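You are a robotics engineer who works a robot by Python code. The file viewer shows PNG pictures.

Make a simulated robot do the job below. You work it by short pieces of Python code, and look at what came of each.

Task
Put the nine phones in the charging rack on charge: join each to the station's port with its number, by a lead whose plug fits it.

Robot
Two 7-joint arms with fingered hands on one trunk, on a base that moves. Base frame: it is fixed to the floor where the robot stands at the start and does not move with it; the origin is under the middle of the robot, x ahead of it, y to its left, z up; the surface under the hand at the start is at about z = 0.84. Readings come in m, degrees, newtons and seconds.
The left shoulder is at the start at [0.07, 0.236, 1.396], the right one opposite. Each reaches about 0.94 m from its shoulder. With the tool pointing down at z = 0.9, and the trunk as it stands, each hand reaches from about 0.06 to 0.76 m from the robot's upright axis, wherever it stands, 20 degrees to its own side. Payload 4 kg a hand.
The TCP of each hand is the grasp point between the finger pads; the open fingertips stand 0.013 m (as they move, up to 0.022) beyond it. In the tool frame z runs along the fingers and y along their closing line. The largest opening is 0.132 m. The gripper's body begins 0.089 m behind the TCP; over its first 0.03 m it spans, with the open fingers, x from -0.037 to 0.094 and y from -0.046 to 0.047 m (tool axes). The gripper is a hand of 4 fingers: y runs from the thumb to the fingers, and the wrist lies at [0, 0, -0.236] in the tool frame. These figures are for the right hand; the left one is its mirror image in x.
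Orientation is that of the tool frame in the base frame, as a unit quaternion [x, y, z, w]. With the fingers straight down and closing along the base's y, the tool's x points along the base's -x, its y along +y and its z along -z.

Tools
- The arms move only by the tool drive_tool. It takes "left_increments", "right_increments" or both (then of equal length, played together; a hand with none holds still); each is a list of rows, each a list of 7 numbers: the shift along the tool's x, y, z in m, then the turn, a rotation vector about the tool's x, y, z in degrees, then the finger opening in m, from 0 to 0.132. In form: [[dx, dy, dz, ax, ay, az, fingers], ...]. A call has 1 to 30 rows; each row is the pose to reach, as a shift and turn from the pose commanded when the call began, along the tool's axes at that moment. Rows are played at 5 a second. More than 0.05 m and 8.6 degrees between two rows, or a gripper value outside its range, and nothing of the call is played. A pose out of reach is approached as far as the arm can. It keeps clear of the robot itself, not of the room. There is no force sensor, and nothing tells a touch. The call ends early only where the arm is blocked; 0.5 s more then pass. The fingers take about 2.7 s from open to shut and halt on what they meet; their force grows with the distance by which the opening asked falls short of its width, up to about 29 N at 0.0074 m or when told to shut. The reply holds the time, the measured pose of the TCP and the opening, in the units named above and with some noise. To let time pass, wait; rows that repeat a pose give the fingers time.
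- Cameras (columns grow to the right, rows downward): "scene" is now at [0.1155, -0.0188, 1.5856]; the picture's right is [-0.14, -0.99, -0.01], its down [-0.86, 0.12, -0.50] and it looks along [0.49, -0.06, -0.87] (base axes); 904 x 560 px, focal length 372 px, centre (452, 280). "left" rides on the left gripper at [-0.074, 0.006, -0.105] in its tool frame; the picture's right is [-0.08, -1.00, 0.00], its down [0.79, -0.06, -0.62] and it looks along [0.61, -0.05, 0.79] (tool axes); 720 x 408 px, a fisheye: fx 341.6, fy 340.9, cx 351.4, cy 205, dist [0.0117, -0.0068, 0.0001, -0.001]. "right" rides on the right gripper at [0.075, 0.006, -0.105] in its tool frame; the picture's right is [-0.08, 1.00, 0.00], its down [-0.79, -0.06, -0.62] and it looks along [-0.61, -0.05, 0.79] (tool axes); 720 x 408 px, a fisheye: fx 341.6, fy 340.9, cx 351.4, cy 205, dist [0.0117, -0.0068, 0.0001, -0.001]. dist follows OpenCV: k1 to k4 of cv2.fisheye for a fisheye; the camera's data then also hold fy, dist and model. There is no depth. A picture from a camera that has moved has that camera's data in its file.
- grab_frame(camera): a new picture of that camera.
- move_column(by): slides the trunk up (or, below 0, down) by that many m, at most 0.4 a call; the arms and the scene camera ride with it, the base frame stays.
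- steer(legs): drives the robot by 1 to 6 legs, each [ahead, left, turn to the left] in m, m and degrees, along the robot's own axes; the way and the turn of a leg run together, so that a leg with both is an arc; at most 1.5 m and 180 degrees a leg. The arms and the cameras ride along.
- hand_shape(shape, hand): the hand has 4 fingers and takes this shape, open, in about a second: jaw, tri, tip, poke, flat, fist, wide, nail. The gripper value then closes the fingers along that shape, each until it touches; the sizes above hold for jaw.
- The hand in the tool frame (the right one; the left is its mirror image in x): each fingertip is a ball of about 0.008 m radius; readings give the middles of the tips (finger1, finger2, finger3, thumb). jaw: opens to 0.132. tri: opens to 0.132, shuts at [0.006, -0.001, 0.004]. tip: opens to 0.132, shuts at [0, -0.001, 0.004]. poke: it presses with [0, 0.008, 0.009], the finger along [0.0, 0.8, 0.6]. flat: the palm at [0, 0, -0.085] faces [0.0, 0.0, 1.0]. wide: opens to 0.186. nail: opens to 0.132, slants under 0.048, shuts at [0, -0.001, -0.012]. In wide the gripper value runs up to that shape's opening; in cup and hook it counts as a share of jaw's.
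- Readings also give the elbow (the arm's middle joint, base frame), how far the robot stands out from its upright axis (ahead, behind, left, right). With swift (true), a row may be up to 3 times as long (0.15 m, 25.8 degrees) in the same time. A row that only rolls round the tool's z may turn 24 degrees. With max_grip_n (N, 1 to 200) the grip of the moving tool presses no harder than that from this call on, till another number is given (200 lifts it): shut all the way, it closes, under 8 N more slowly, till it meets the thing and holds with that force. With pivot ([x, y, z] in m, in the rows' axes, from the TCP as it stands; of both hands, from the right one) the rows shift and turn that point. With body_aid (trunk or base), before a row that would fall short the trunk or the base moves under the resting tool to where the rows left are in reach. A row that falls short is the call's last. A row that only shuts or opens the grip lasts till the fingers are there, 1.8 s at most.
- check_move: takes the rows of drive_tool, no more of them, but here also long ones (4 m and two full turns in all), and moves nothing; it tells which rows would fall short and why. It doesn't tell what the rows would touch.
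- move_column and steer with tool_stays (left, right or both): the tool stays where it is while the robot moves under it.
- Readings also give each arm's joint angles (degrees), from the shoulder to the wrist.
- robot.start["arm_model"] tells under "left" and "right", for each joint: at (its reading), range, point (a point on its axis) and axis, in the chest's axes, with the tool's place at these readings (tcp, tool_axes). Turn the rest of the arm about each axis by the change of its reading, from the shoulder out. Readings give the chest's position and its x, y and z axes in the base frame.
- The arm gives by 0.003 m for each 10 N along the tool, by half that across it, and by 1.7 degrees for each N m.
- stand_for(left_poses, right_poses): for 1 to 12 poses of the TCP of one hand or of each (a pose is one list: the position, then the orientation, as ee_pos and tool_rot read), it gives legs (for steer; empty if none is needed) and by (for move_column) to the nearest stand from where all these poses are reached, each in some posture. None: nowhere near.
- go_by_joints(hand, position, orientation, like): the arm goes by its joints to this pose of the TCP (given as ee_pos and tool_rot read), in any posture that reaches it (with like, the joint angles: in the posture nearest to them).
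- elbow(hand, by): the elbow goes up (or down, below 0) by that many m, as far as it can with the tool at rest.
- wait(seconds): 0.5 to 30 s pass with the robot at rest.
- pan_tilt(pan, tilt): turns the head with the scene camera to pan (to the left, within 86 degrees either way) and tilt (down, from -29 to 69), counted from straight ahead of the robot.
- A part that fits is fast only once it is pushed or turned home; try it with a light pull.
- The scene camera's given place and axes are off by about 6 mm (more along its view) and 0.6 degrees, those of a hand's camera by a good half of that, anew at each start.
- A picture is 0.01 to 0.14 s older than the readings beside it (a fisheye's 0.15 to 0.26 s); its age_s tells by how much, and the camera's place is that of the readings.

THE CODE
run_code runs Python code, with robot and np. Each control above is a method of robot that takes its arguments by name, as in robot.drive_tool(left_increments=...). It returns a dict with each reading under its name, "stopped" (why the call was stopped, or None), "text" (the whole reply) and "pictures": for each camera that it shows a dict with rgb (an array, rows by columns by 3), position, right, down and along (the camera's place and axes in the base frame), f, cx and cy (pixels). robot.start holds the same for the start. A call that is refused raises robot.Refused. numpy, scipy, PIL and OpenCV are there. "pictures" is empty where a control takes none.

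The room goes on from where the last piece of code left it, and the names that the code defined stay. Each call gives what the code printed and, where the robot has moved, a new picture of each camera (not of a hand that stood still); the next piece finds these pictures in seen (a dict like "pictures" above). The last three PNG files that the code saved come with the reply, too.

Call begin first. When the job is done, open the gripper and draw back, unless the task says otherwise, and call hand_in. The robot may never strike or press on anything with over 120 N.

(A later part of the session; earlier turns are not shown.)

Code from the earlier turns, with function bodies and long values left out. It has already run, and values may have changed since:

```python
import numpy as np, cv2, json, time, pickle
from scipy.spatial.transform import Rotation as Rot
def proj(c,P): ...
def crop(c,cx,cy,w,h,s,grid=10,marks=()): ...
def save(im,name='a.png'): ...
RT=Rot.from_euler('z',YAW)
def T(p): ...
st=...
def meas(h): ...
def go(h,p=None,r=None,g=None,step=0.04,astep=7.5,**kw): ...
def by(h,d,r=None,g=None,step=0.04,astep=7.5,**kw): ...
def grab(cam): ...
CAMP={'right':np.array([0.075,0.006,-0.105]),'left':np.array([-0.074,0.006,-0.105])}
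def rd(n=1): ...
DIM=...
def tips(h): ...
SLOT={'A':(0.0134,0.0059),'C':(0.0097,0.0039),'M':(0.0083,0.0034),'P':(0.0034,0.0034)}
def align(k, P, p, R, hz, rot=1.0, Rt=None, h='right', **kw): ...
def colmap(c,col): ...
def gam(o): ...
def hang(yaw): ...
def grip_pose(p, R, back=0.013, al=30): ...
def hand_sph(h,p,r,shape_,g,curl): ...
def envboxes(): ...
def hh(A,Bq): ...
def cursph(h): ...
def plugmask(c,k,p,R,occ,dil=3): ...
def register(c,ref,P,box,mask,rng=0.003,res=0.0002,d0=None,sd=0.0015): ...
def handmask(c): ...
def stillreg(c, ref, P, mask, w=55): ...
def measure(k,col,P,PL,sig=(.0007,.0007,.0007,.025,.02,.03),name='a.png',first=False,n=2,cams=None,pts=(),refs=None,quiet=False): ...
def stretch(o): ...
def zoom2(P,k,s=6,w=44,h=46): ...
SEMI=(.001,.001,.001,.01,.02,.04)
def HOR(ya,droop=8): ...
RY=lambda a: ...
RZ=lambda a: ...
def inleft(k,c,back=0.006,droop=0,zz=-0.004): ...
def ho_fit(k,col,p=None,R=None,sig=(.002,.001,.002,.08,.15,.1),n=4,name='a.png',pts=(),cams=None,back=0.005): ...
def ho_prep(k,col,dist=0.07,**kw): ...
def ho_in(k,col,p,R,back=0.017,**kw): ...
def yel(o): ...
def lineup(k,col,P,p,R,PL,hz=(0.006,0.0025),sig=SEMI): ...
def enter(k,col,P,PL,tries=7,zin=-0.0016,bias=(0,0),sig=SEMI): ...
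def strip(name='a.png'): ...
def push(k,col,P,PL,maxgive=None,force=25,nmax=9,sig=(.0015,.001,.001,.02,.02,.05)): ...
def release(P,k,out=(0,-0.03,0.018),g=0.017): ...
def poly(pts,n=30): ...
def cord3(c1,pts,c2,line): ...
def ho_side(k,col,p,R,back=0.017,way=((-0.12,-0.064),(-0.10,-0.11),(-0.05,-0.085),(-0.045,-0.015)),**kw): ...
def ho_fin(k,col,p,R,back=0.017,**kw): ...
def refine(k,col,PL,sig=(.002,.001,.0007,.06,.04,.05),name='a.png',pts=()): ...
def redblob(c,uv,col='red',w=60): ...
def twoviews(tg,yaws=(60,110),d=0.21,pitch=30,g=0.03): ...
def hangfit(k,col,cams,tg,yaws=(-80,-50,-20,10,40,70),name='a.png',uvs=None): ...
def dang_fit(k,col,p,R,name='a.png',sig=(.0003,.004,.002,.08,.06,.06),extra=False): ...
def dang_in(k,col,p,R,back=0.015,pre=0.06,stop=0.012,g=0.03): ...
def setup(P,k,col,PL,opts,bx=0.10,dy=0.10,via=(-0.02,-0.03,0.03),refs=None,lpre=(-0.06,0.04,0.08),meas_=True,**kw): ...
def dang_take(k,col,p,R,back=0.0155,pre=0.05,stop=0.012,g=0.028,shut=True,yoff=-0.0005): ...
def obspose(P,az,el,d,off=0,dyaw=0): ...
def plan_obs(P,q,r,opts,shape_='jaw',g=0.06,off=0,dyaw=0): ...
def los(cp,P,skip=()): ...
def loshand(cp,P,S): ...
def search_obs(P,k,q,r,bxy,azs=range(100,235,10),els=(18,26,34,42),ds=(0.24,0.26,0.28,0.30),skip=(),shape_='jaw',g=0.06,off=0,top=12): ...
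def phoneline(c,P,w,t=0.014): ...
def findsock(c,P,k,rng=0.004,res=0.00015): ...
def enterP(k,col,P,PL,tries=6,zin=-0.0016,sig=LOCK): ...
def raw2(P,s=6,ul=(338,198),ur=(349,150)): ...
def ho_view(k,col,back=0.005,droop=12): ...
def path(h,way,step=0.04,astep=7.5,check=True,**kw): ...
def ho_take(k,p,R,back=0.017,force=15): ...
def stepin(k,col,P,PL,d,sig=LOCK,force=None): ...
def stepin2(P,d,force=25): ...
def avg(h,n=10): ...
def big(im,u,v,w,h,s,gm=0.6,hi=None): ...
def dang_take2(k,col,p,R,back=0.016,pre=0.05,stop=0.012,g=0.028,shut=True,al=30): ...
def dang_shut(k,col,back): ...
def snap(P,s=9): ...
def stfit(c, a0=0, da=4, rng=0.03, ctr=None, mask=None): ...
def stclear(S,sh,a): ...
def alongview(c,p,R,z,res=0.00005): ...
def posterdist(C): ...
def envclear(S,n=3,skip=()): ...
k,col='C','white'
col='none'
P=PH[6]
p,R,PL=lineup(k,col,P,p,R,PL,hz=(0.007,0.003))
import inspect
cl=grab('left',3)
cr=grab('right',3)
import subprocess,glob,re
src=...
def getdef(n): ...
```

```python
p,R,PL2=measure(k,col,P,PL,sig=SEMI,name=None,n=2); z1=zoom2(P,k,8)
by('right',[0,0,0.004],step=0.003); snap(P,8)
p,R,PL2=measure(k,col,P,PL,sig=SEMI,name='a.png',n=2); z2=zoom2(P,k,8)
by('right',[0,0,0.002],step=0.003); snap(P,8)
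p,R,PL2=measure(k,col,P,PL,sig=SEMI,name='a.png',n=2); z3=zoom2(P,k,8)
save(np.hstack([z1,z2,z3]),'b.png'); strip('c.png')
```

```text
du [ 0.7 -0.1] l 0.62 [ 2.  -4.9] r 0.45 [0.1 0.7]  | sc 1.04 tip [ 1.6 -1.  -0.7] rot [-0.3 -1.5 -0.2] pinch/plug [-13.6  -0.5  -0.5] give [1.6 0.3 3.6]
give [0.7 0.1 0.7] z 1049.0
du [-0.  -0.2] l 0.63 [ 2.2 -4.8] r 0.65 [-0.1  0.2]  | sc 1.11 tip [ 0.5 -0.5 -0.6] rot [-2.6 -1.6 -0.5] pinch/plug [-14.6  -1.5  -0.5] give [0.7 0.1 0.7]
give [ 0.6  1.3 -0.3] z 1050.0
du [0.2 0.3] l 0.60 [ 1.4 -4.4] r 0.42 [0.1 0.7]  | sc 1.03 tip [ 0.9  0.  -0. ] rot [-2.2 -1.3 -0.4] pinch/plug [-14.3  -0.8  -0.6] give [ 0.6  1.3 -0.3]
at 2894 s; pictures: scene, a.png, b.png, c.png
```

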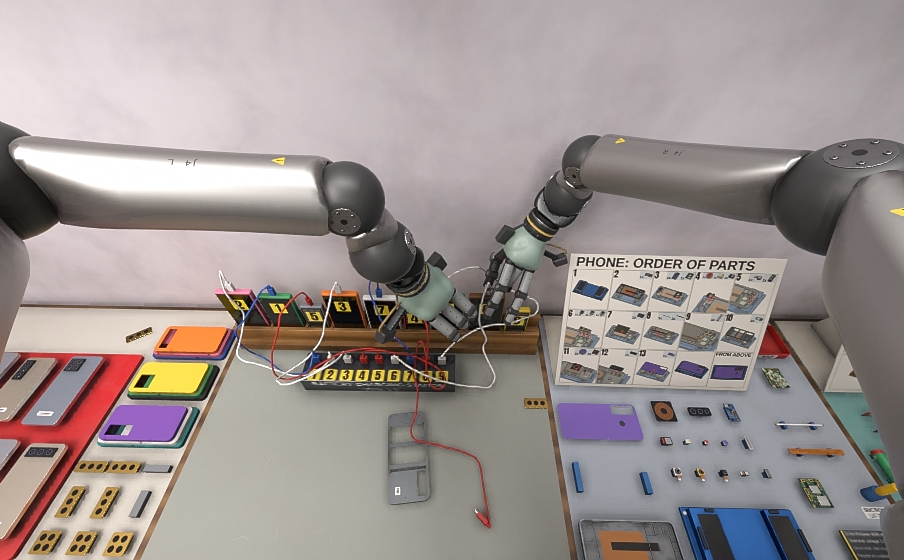

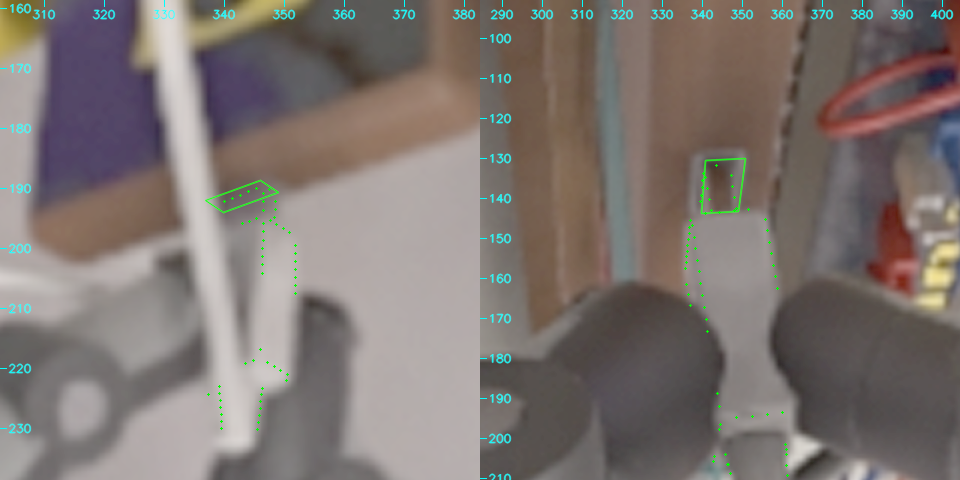

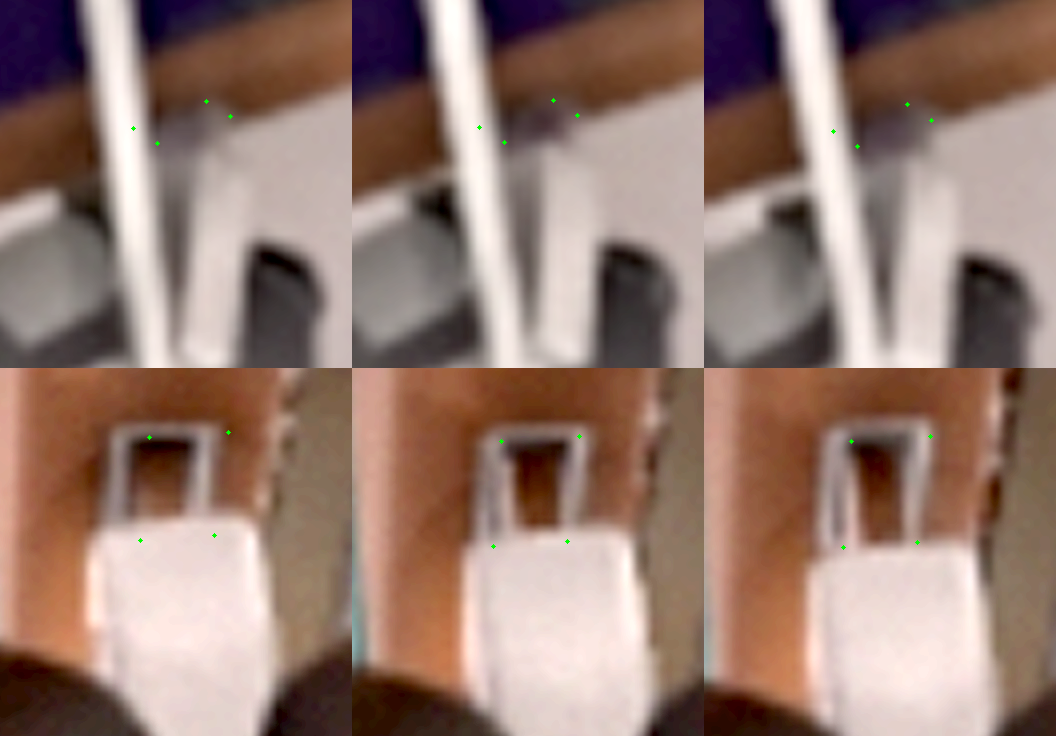

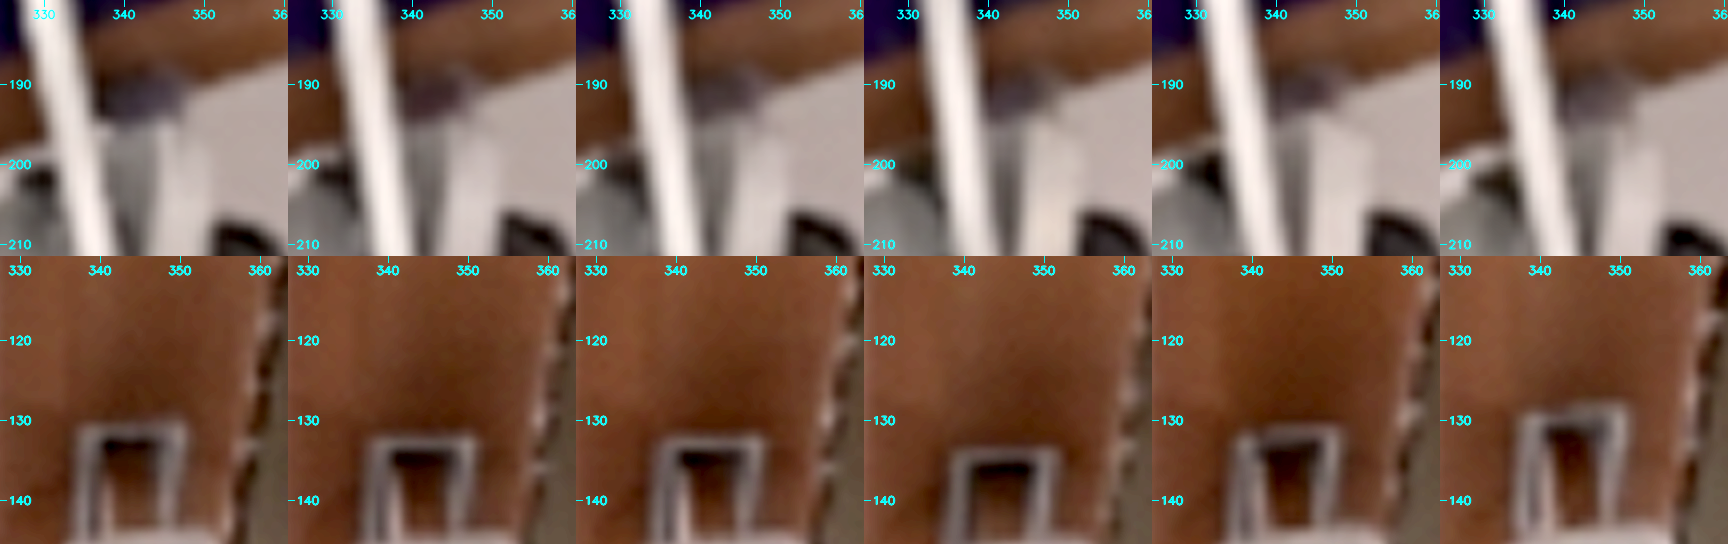

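```python
by('right',[0,0,0.006],step=0.003)
for n in ('search_obs','obspose','envclear','hand_sph','hh','cursph','findsock','multi','plugnow'):
    print(getdef(n))
```

```text
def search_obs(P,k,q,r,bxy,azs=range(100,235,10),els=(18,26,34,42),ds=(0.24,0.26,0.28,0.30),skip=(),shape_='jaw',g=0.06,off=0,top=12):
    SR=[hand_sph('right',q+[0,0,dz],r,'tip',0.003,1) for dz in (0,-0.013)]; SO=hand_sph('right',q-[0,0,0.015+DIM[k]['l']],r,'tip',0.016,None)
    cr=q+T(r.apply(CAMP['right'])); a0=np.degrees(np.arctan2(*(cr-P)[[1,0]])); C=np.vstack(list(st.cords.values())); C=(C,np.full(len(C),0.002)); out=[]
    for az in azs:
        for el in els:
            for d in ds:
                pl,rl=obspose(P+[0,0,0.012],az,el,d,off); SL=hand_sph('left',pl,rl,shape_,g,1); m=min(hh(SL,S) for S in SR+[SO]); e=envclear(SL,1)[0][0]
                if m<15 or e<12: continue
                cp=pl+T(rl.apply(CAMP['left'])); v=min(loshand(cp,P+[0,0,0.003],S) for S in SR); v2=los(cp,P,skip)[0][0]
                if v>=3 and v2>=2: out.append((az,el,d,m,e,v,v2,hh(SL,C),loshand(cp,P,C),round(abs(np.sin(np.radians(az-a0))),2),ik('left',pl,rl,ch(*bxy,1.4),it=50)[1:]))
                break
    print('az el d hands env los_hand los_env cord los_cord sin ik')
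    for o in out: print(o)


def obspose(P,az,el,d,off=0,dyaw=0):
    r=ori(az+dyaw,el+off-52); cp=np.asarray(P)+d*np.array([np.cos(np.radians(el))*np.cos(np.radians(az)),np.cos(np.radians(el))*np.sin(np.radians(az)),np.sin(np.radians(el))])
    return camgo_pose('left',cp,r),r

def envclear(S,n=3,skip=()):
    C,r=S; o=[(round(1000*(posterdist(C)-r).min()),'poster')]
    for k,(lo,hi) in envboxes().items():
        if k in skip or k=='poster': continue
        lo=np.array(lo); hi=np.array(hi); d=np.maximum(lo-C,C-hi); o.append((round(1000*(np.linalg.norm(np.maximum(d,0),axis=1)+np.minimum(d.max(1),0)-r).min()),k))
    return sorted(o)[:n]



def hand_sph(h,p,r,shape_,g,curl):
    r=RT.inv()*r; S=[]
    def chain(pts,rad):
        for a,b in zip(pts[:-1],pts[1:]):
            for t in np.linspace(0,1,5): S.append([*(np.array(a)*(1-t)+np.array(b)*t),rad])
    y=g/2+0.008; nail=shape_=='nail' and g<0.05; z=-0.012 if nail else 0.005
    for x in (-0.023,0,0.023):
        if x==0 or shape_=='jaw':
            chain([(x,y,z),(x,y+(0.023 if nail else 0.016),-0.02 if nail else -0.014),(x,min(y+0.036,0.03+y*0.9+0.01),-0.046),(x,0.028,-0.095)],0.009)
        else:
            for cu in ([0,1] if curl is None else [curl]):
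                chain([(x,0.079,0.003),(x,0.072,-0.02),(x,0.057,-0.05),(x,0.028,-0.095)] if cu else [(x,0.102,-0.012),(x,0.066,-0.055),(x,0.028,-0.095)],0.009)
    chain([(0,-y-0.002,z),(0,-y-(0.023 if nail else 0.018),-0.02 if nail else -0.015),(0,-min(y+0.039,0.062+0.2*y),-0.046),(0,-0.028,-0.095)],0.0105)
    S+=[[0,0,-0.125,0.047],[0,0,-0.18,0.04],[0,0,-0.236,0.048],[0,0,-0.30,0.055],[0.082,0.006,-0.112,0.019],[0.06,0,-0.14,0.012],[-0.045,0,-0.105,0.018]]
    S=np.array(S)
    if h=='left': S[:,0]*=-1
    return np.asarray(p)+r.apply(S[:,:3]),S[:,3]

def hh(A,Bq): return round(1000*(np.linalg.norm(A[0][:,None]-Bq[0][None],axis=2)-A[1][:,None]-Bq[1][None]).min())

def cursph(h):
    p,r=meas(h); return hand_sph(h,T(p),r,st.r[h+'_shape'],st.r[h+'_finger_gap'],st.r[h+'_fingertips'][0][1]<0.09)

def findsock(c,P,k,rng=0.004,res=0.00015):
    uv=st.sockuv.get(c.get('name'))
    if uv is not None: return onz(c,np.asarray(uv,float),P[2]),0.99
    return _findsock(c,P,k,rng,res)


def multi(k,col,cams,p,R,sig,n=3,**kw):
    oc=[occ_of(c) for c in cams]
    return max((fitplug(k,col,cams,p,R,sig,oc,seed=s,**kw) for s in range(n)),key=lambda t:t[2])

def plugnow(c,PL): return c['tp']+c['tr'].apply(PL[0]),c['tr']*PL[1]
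at 2895 s; pictures: scene, right
```

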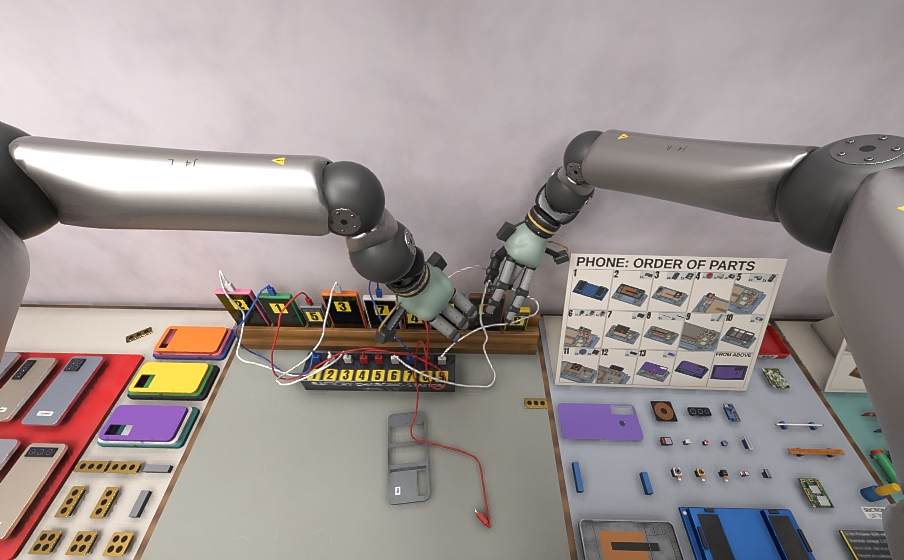

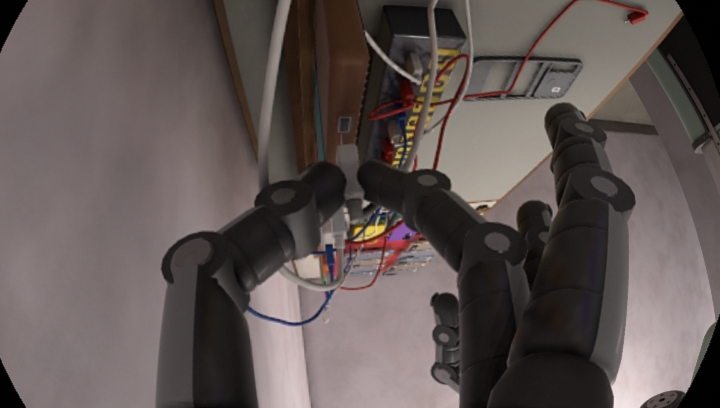

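```python
rd(); SR=cursph('right'); SR2=(SR[0]-[0,0,0.016],SR[1])
print(st.cords.keys())
for az in (120,126,132,138,144,150,156,165,175):
    for el in (20,27,35,42):
        for d in (0.21,0.23,0.25,0.275):
            pl,rl=obspose(P+[0,0,0.012],az,el,d,0); SL=hand_sph('left',pl,rl,'jaw',0.06,1); m=min(hh(SL,S) for S in (SR,SR2)); e=envclear(SL,1)[0]
            if m>=10 and e[0]>=10:
                cp=pl+T(rl.apply(CAMP['left'])); print(az,el,d,m,e,'los',min(loshand(cp,P+[0,0,0.003],S) for S in (SR,SR2))); break
cl=grab('left',3); cr=grab('right',3)
save(np.hstack([stretch(crop(cl,342,205,70,80,8,10)),stretch(crop(cr,346,135,70,80,8,10))]),'a.png')
```

```text
dict_keys([2, 5, 3, 7, 4, 9])
120 20 0.25 38 (25, 'plug_ph9') los 0
120 27 0.25 37 (26, 'plug_ph9') los -1
120 35 0.23 20 (15, 'plug_ph9') los -1
120 42 0.23 18 (24, 'plug_ph9') los -1
126 20 0.23 15 (11, 'plug_ph9') los -1
126 27 0.23 14 (11, 'plug_ph9') los -1
126 35 0.23 13 (17, 'plug_ph9') los -2
126 42 0.23 11 (25, 'plug_ph9') los -2
132 20 0.25 23 (37, 'plug_ph9') los -1
132 27 0.25 22 (37, 'plug_ph9') los -2
132 35 0.25 23 (40, 'plug_ph9') los -2
132 42 0.25 21 (45, 'plug_ph9') los -3
138 20 0.25 16 (46, 'plug_ph9') los -2
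138 27 0.25 16 (45, 'plug_ph9') los -3
138 35 0.25 16 (47, 'plug_ph9') los -3
138 42 0.25 16 (50, 'plug_ph9') los -3
144 20 0.25 10 (55, 'plug_ph9') los -3
144 27 0.25 11 (53, 'plug_ph9') los -3
144 35 0.25 11 (54, 'plug_ph9') los -4
144 42 0.25 11 (57, 'plug_ph9') los -4
150 20 0.275 31 (87, 'plug_ph9') los -3
150 27 0.275 32 (85, 'plug_ph9') los -4
150 35 0.275 32 (85, 'plug_ph9') los -5
150 42 0.275 32 (87, 'plug_ph9') los -5
156 20 0.275 29 (96, 'plug_ph9') los -4
156 27 0.275 30 (94, 'plug_ph9') los -5
156 35 0.275 30 (94, 'plug_ph9') los -5
156 42 0.275 29 (94, 'plug_ph9') los -6
165 20 0.25 10 (86, 'plug_ph9') los -5
165 27 0.275 30 (107, 'plug_ph9') los -6
165 35 0.275 29 (105, 'plug_ph9') los -6
165 42 0.275 28 (104, 'plug_ph9') los -6
175 20 0.25 19 (97, 'ph6') los -8
175 27 0.25 15 (97, 'plug_ph9') los -6
175 35 0.25 12 (94, 'plug_ph9') los -7
175 42 0.275 28 (116, 'plug_ph9') los -7
at 2896 s; pictures: scene, a.png
```

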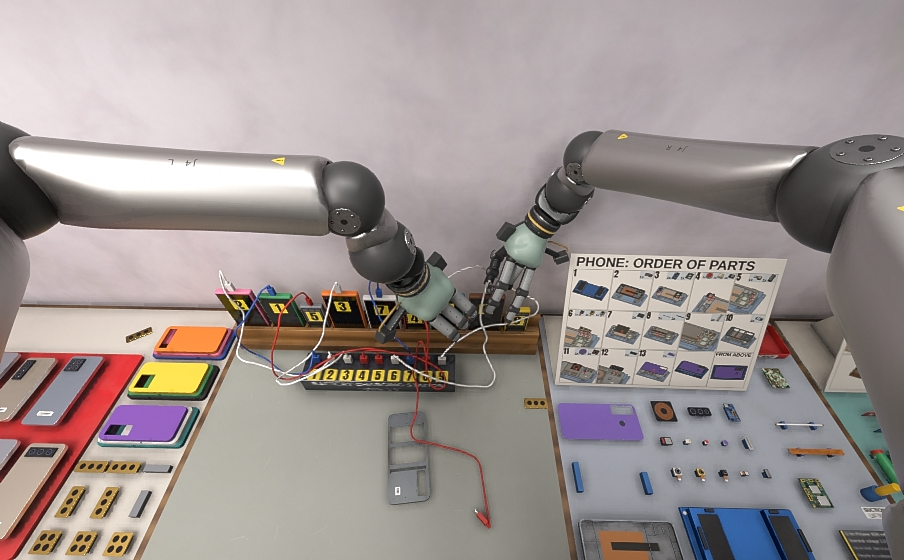

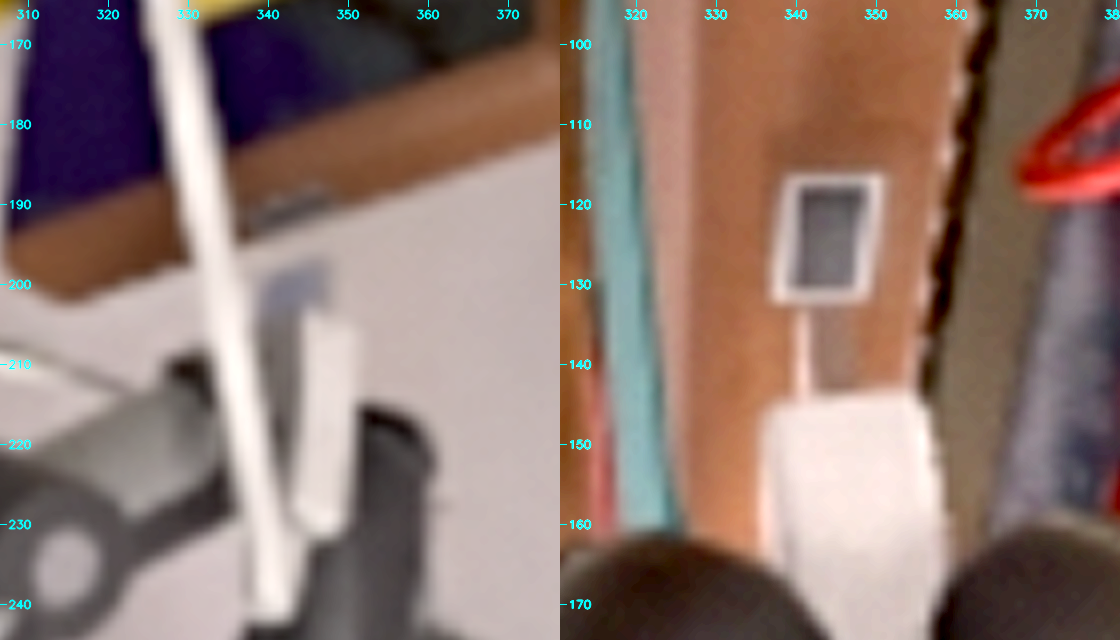

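```python
cams=[grab(h,4) for h in ('left','right')]
st.sockuv={'left':(342.8,191.2),'right':(344.3,124.2)}
p,R,PL2=measure(k,col,P,PL,sig=(.0015,.0015,.001,.06,.04,.05),first=True,n=4,cams=cams)
st.sockuv={}
print(PL[0],PL2[0],T(meas('right')[0]))
save(np.hstack([stretch(crop(cams[0],343,198,28,28,20,5)),stretch(crop(cams[1],345,131,36,36,20*28/36,5))[:560]]),'b.png')
```

```text
l 0.99 [ 1.5 -4.6] r 0.99 [-0.2  0.4]  | sc 1.10 tip [ 1.4 -0.1  6.9] rot [-0.7 -1.6 -2.2] pinch/plug [-14.   -0.4  -0.7] give [ 2.3  0.6 -0.2]
[ 0.0069 -0.0022  0.0171] [ 0.007  -0.0021  0.0165] [ 0.7625 -0.3383  1.0561]
at 2896 s; pictures: a.png, b.png
```

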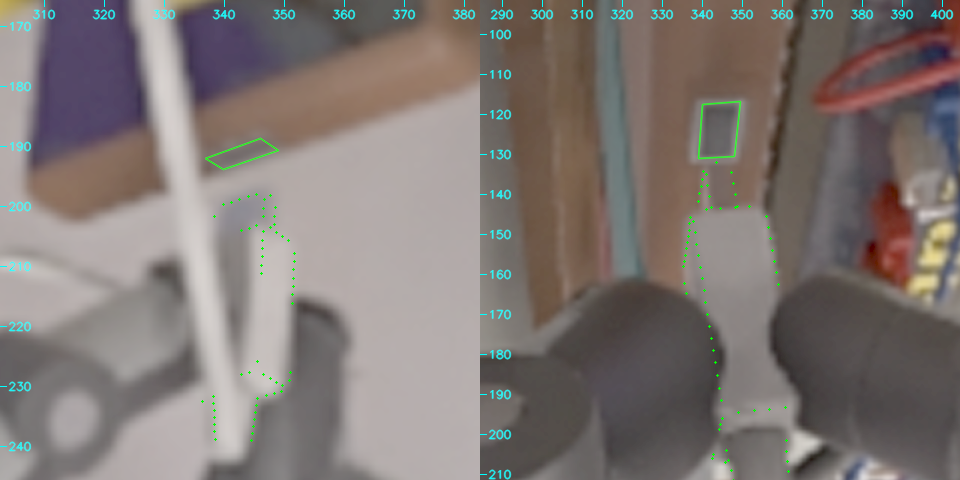

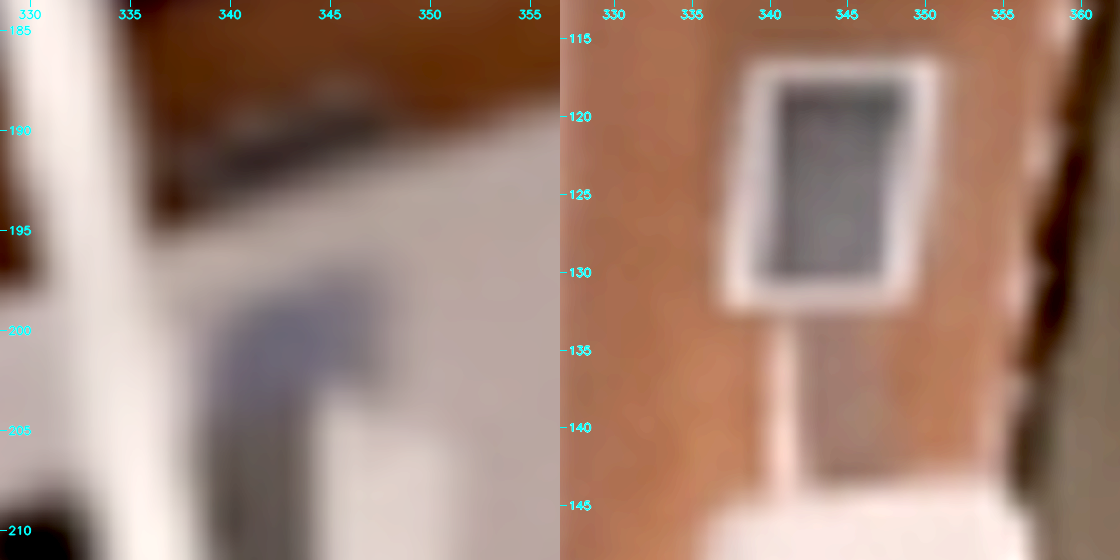

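```python
PL=(0.5*(PL[0]+PL2[0]),Rot.concatenate([PL[1],PL2[1]]).mean())
st.ims=[]
for z,rot in ((0.005,0.8),(0.003,0),(0.0015,0)):
    align(k,P,p,R,z,rot=rot,Rt=st.Rt)
    p,R,PL2=measure(k,col,P,PL,sig=SEMI,name=None,n=2); st.ims.append(zoom2(P,k,8))
strip('b.png'); print(T(meas('right')[0]))
```

```text
du [-0.6  0.6] l 0.87 [ 1.  -3.5] r 0.90 [-0.   0.4]  | sc 1.03 tip [-0.7  1.5  4.3] rot [2.2 0.  0.2] pinch/plug [-14.8  -1.1  -0.6] give [ 0.9 -0.1 -0.6]
du [-0.6  0.6] l 0.87 [ 1.  -3.5] r 0.90 [-0.9  0.8]  | sc 1.02 tip [0.6 0.1 3.5] rot [ 1.5 -0.1  0.3] pinch/plug [-14.8  -1.2  -0.6] give [1.9 0.4 0.7]
du [-0.6  0.6] l 0.87 [ 1.1 -3.5] r 0.92 [-1.2  1.3]  | sc 1.22 tip [-0.4 -0.7  1.5] rot [ 1.2 -0.4  0.2] pinch/plug [-14.   -0.4  -0.7] give [ 2.6  0.1 -1.1]
[ 0.7621 -0.3404  1.0499]
at 2899 s; pictures: scene, right, b.png
```

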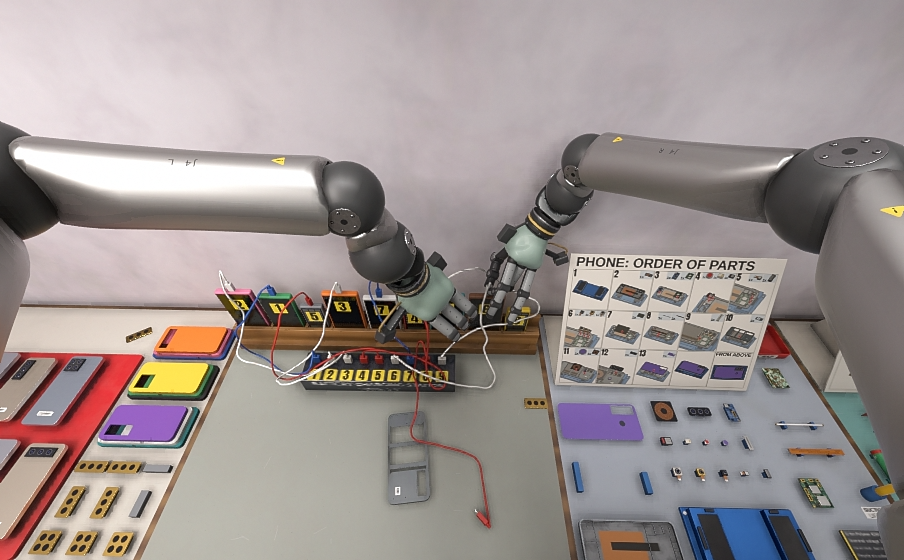

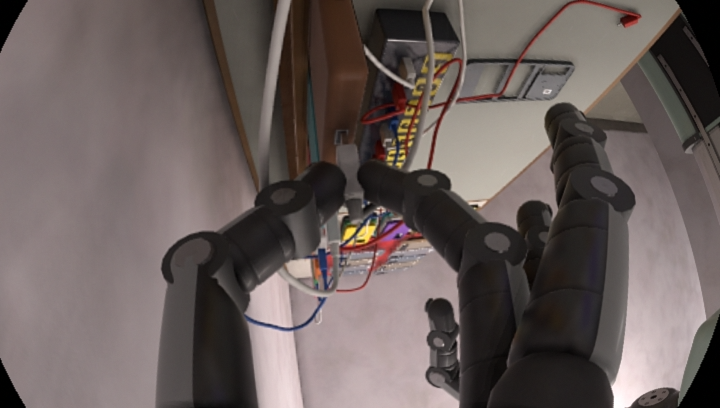

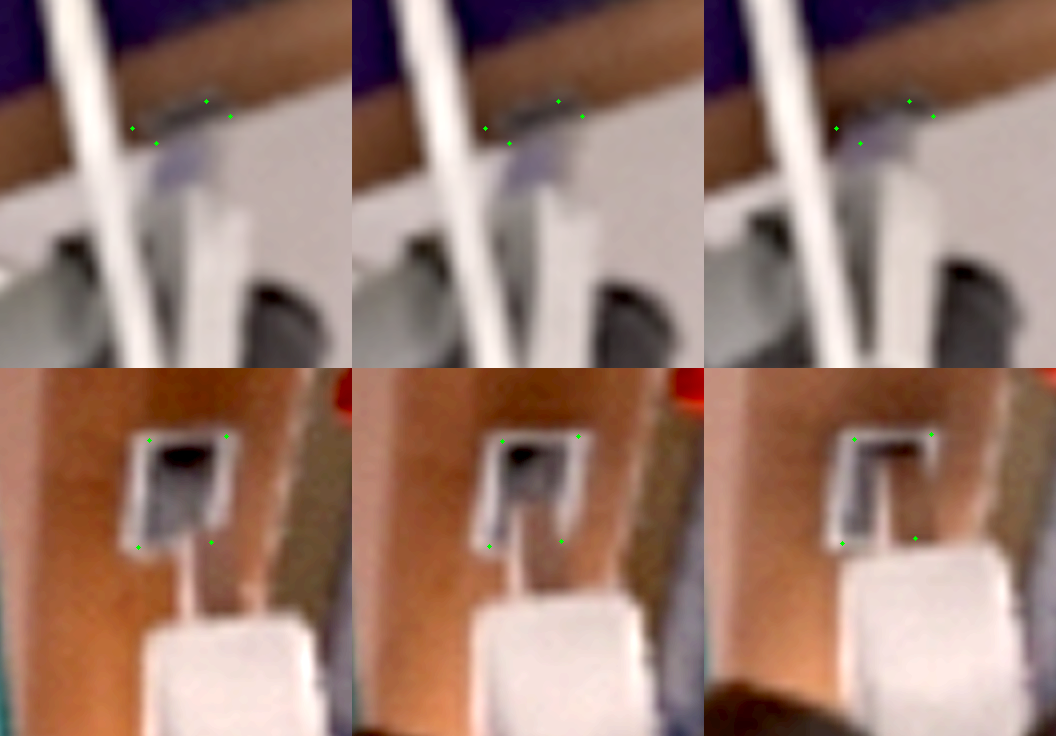

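```python
print(proj(st.cr,P+[0,0,0.001])-proj(st.cr,P), proj(st.cr,P+[0.001,0,0])-proj(st.cr,P), proj(st.cr,P+[0,0.001,0])-proj(st.cr,P))
print(proj(st.cl,P+[0,0,0.001])-proj(st.cl,P), proj(st.cl,P+[0.001,0,0])-proj(st.cl,P), proj(st.cl,P+[0,0.001,0])-proj(st.cl,P))
st.ims=[]
by('right',[0.0006,0.0005,-0.0006],step=0.003)
p,R,PL2=measure(k,col,P,PL,sig=SEMI,name=None,n=2); st.ims.append(zoom2(P,k,12,w=36,h=36))
strip('b.png'); print(T(meas('right')[0]))
```

```text
[0.3071 2.0168] [-2.4148  0.1689] [-0.1638  1.3288]
[-0.0487  1.0654] [0.775  0.4816] [ 0.9419 -0.3451]
du [-0.5  0.2] l 0.87 [ 1.5 -4.1] r 0.92 [-1.2  1.2]  | sc 1.19 tip [-0.4 -1.3  1.7] rot [ 0.5 -0.5  0.1] pinch/plug [-14.   -0.3  -0.7] give [ 2.  -0.4 -0.5]
[ 0.7621 -0.3404  1.0499]
at 2900 s; pictures: scene, b.png
```

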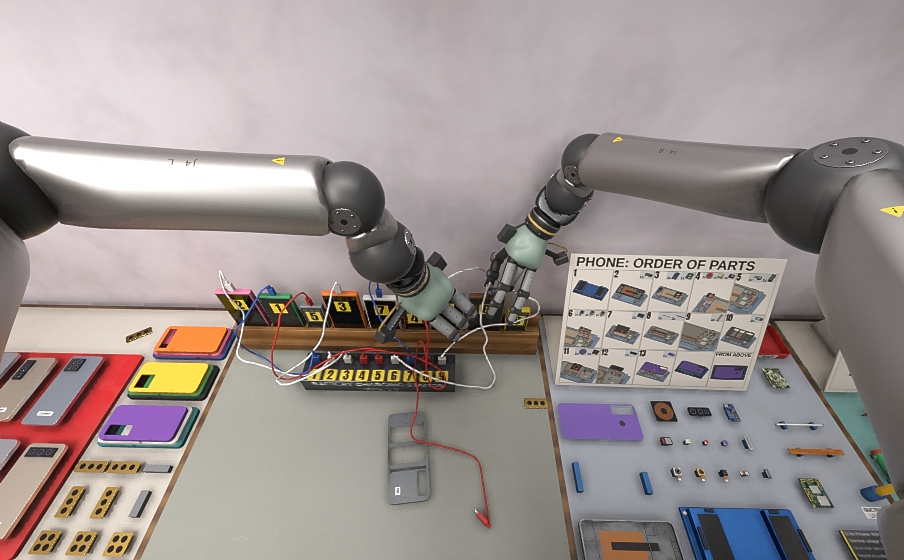

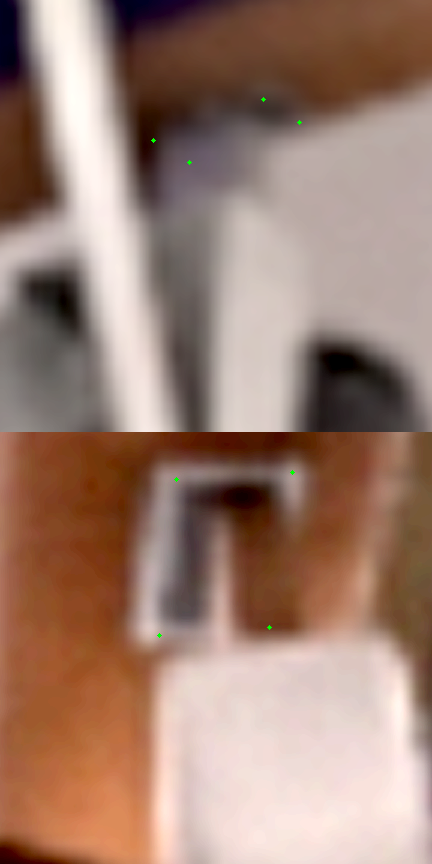

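```python
by('right',[0.0006,0.0007,-0.0004],step=0.003)
p,R,PL2=measure(k,col,P,PL,sig=SEMI,name=None,n=2); st.ims.append(zoom2(P,k,12,w=36,h=36))
strip('b.png'); print(T(meas('right')[0]))
```

```text
du [ 0.4 -0.3] l 0.90 [ 1.8 -5.2] r 0.78 [-1.6  0.5]  | sc 1.17 tip [ 0.8 -1.6  0.9] rot [-2.4 -1.1 -0.1] pinch/plug [-14.2  -0.3  -0.8] give [ 1.9  0.4 -0.2]
[ 0.7626 -0.3389  1.0498]
at 2901 s; pictures: scene, b.png
```

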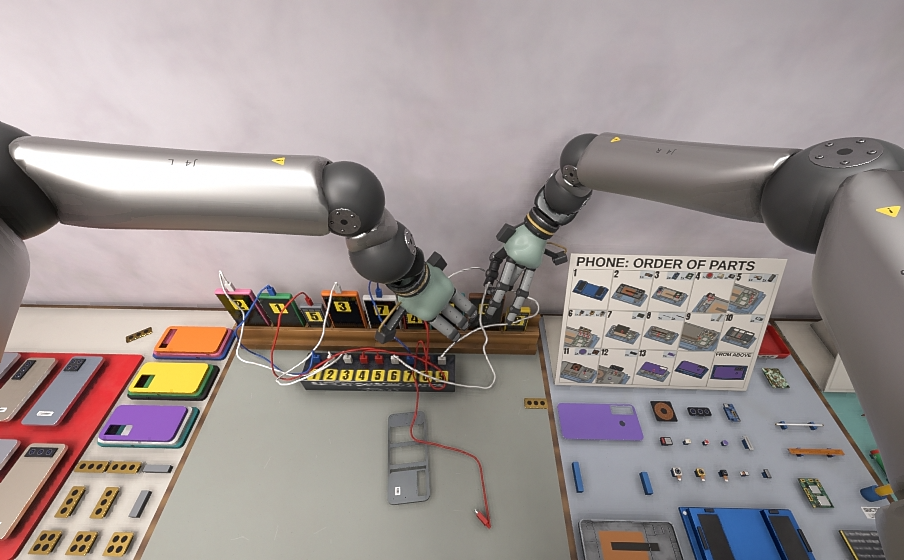

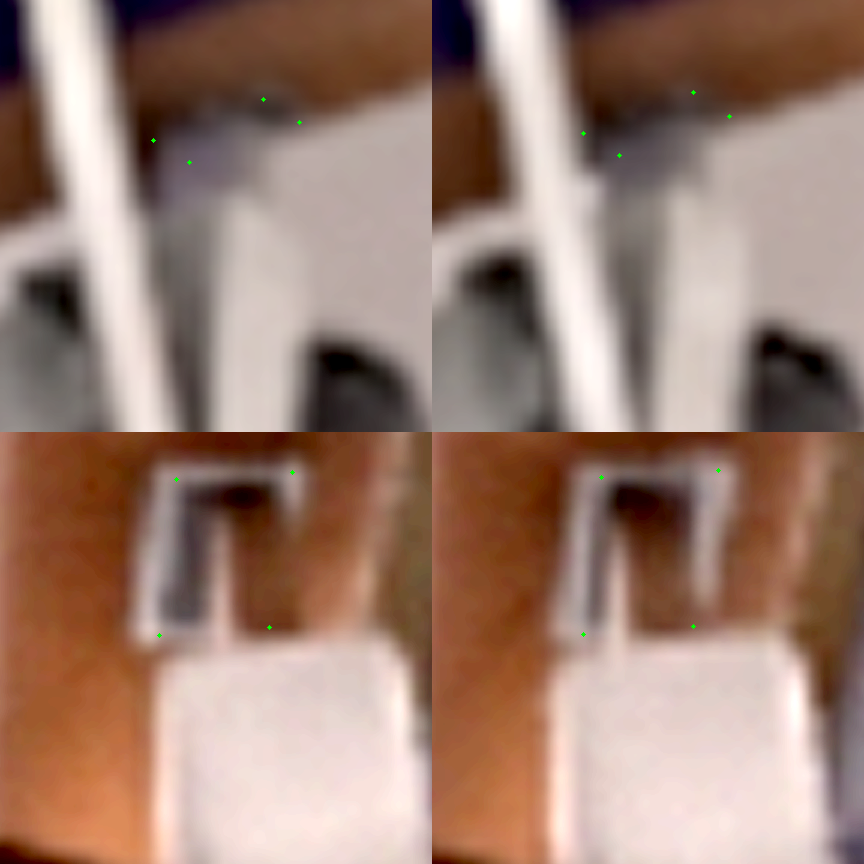

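```python
st.ims=[]
by('right',[0,0.0002,-0.0013],max_grip_n=25); snap(P,8)
for i in range(3):
    by('right',[0,0,-0.0013],max_grip_n=25); snap(P,8)
strip('b.png')
```

```text
give [ 0.8  0.5 -0.6] z 1048.1
give [0.5 0.6 0.4] z 1047.8
give [1.4 0.6 2.7] z 1048.8
give [ 1.  -0.3  2.6] z 1047.4
at 2906 s; pictures: scene, b.png
```

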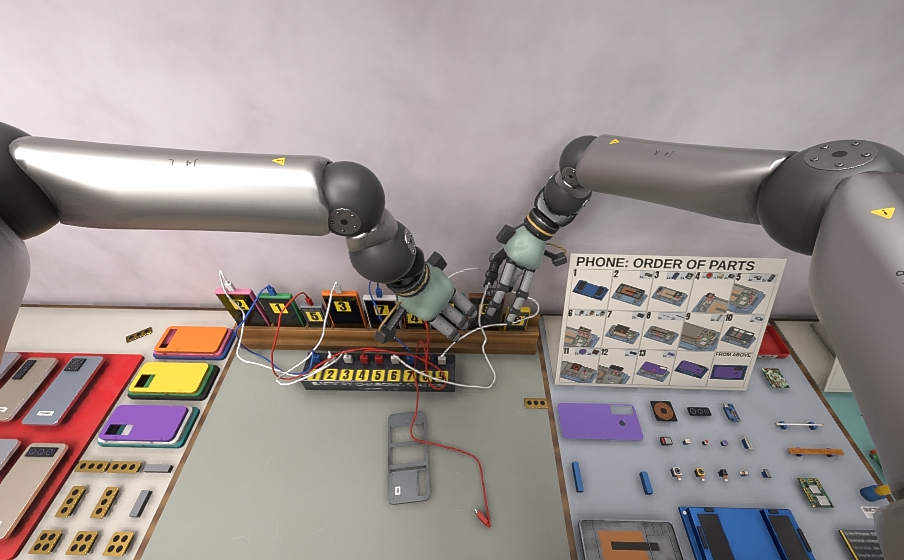

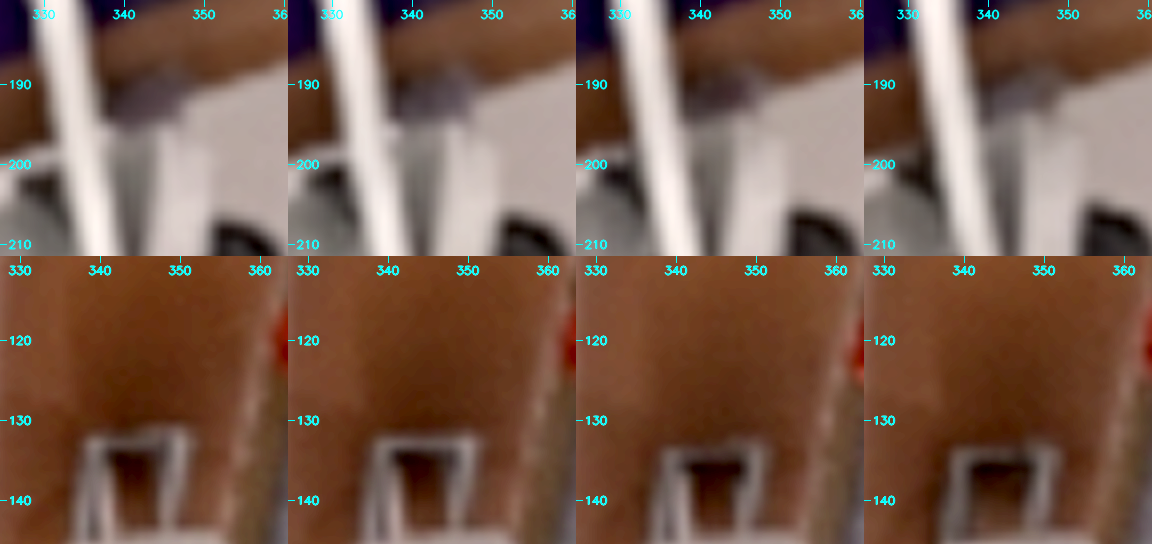

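```python
st.ims=st.ims[-1:]
for i in range(3):
    by('right',[0,0,-0.0012],max_grip_n=25); snap(P,8)
    if T(meas('right')[0])[2]<1.045: break
strip('b.png')
```

```text
give [0.7 0.5 4.3] z 1047.9
give [0.3 0.7 5.2] z 1047.6
give [ 1.5 -0.5  5.9] z 1047.1
at 2908 s; pictures: scene, b.png
```

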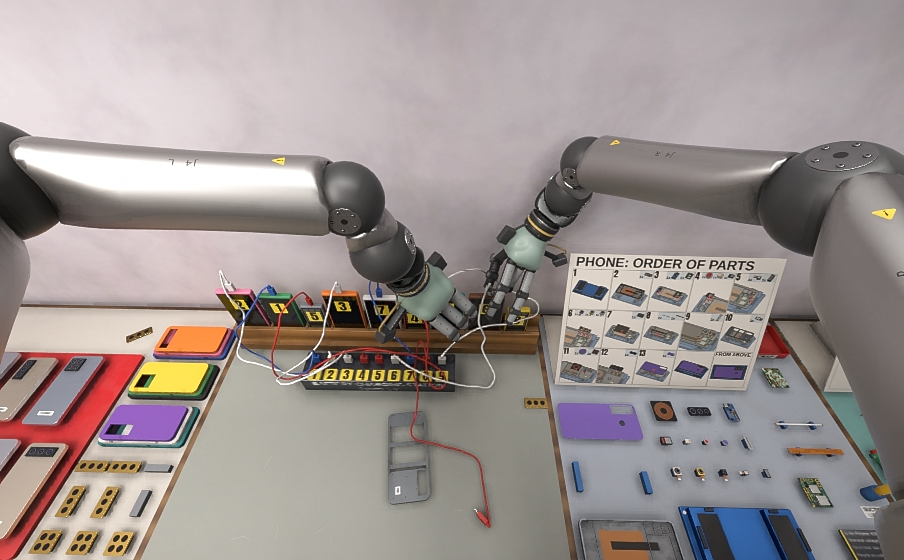

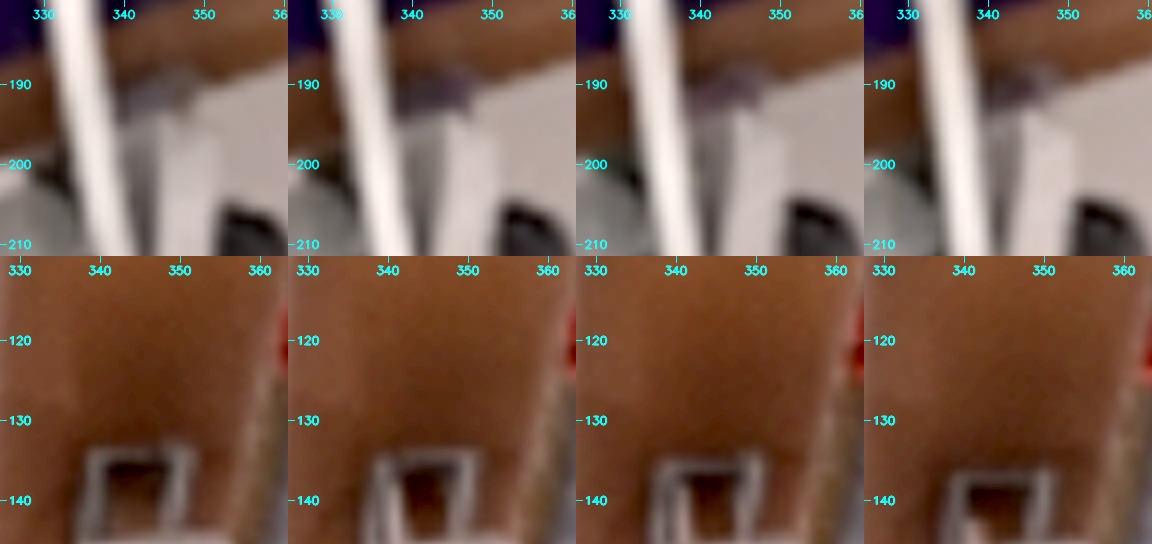

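```python
p,R,PL2=measure(k,col,P,PL,sig=(.0015,.0015,.001,.08,.05,.05),name='a.png',n=4)
cl,cr=st.cams
save(np.hstack([stretch(crop(cl,342,205,70,80,8,10)),stretch(crop(cr,346,160,80,80,8,10))]),'b.png')
print((st.cmd['right'][1].inv()*meas('right')[1]).as_rotvec(degrees=True))
```

```text
du [ 0.9 -1. ] l 0.58 [ 2.7 -6.5] r 0.84 [-0.8 -0.4]  | sc 1.03 tip [ 0.9 -1.8 -1.1] rot [ 0.  -2.3 -2.4] pinch/plug [-13.7  -1.1  -0.4] give [ 1.1 -0.7  5.7]
[ 0.1714 -0.4034  0.0337]
at 2909 s; pictures: scene, a.png, b.png
```

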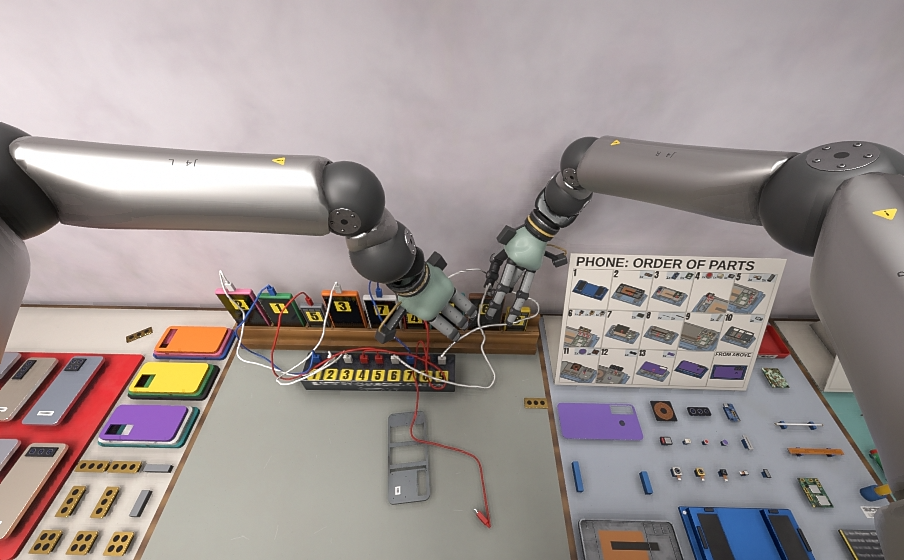

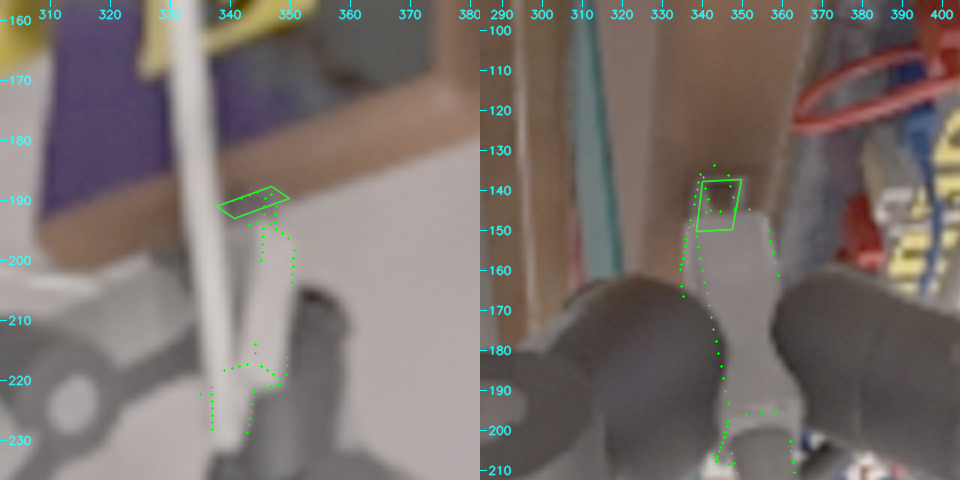

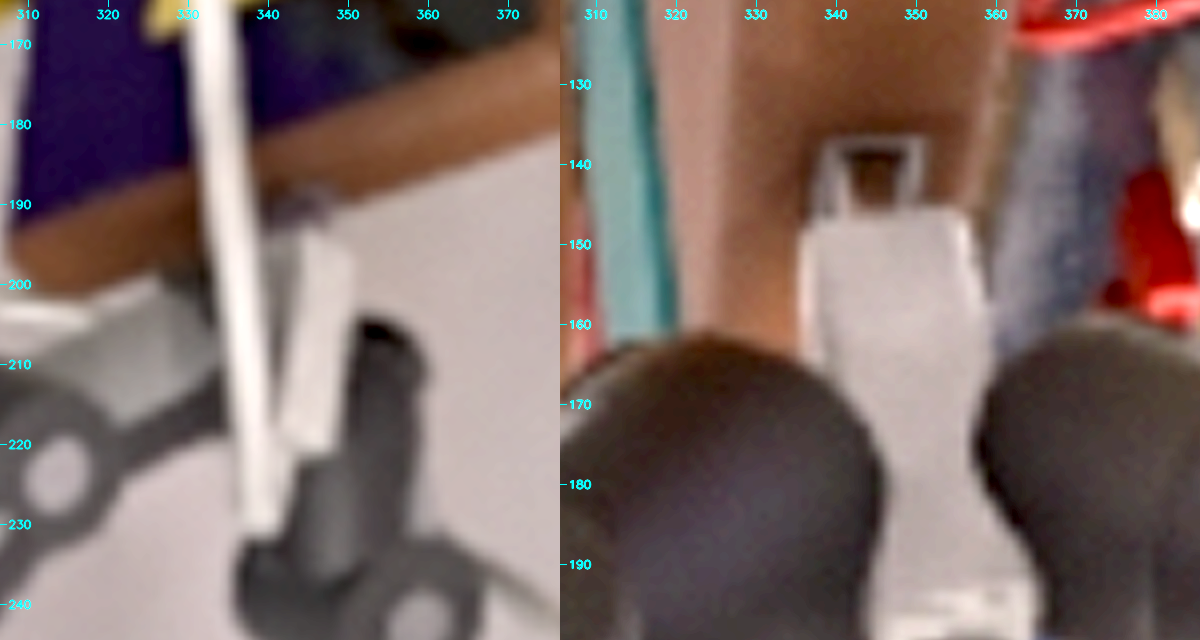

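```python
print(DIM,SLOT); print(envclear(cursph('right'),5))
print({a:b for a,b in vars(st).items() if a in ('types','kind','ph','port')})
def rock(P,v,h='right'):
    q=T(st.cmd[h][0]); dR=Rot.from_rotvec(v,degrees=True); new=P+dR.apply(q-P)
    return go(h,new,RT*dR*RT.inv()*st.cmd[h][1],max_grip_n=25)
st.ims=st.ims[-1:]
for v in ([0,2,0],[2.0,0,0],[-4,0,0],[2,0,0]):
    rock(P,v); snap(P,7)
    if T(meas('right')[0])[2]<1.045: break
st.ims[0]=cv2.resize(st.ims[0],st.ims[1].shape[1::-1]); strip('b.png')
```

```text
{'A': {'L': 0.021, 'W': 0.015, 'H': 0.0076, 'l': 0.0097, 'w': 0.012, 'h': 0.0045}, 'C': {'L': 0.0212, 'W': 0.012, 'H': 0.007, 'l': 0.0065, 'w': 0.0083, 'h': 0.0025}, 'M': {'L': 0.0212, 'W': 0.012, 'H': 0.007, 'l': 0.006, 'w': 0.0069, 'h': 0.002}, 'P': {'L': 0.0212, 'W': 0.012, 'H': 0.007, 'l': 0.008, 'w': 0.002, 'h': 0.002}, 'A2': {'L': 0.021, 'W': 0.014, 'H': 0.0075, 'l': 0.0105, 'w': 0.012, 'h': 0.0045}, 'A0': {'L': 0.022, 'W': 0.016, 'H': 0.0076, 'l': 0.009, 'w': 0.012, 'h': 0.0045}} {'A': (0.0134, 0.0059), 'C': (0.0097, 0.0039), 'M': (0.0083, 0.0034), 'P': (0.0034, 0.0034)}
[(6, 'ph6'), (11, 'poster'), (17, 'wall'), (37, 'ph9'), (64, 'ph8')]
{'ph': {1, 2, 3, 4, 5, 7, 9}, 'port': {1, 2, 3, 4, 5, 6, 7, 8, 9}}
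give [ 0.6 -0.7  3.9] z 1045.1
give [ 0.2 -0.8  4.4] z 1045.5
give [ 0.7 -0.6  5.1] z 1046.3
give [ 0.1 -0.9  4.7] z 1045.9
at 2914 s; pictures: scene, b.png
```

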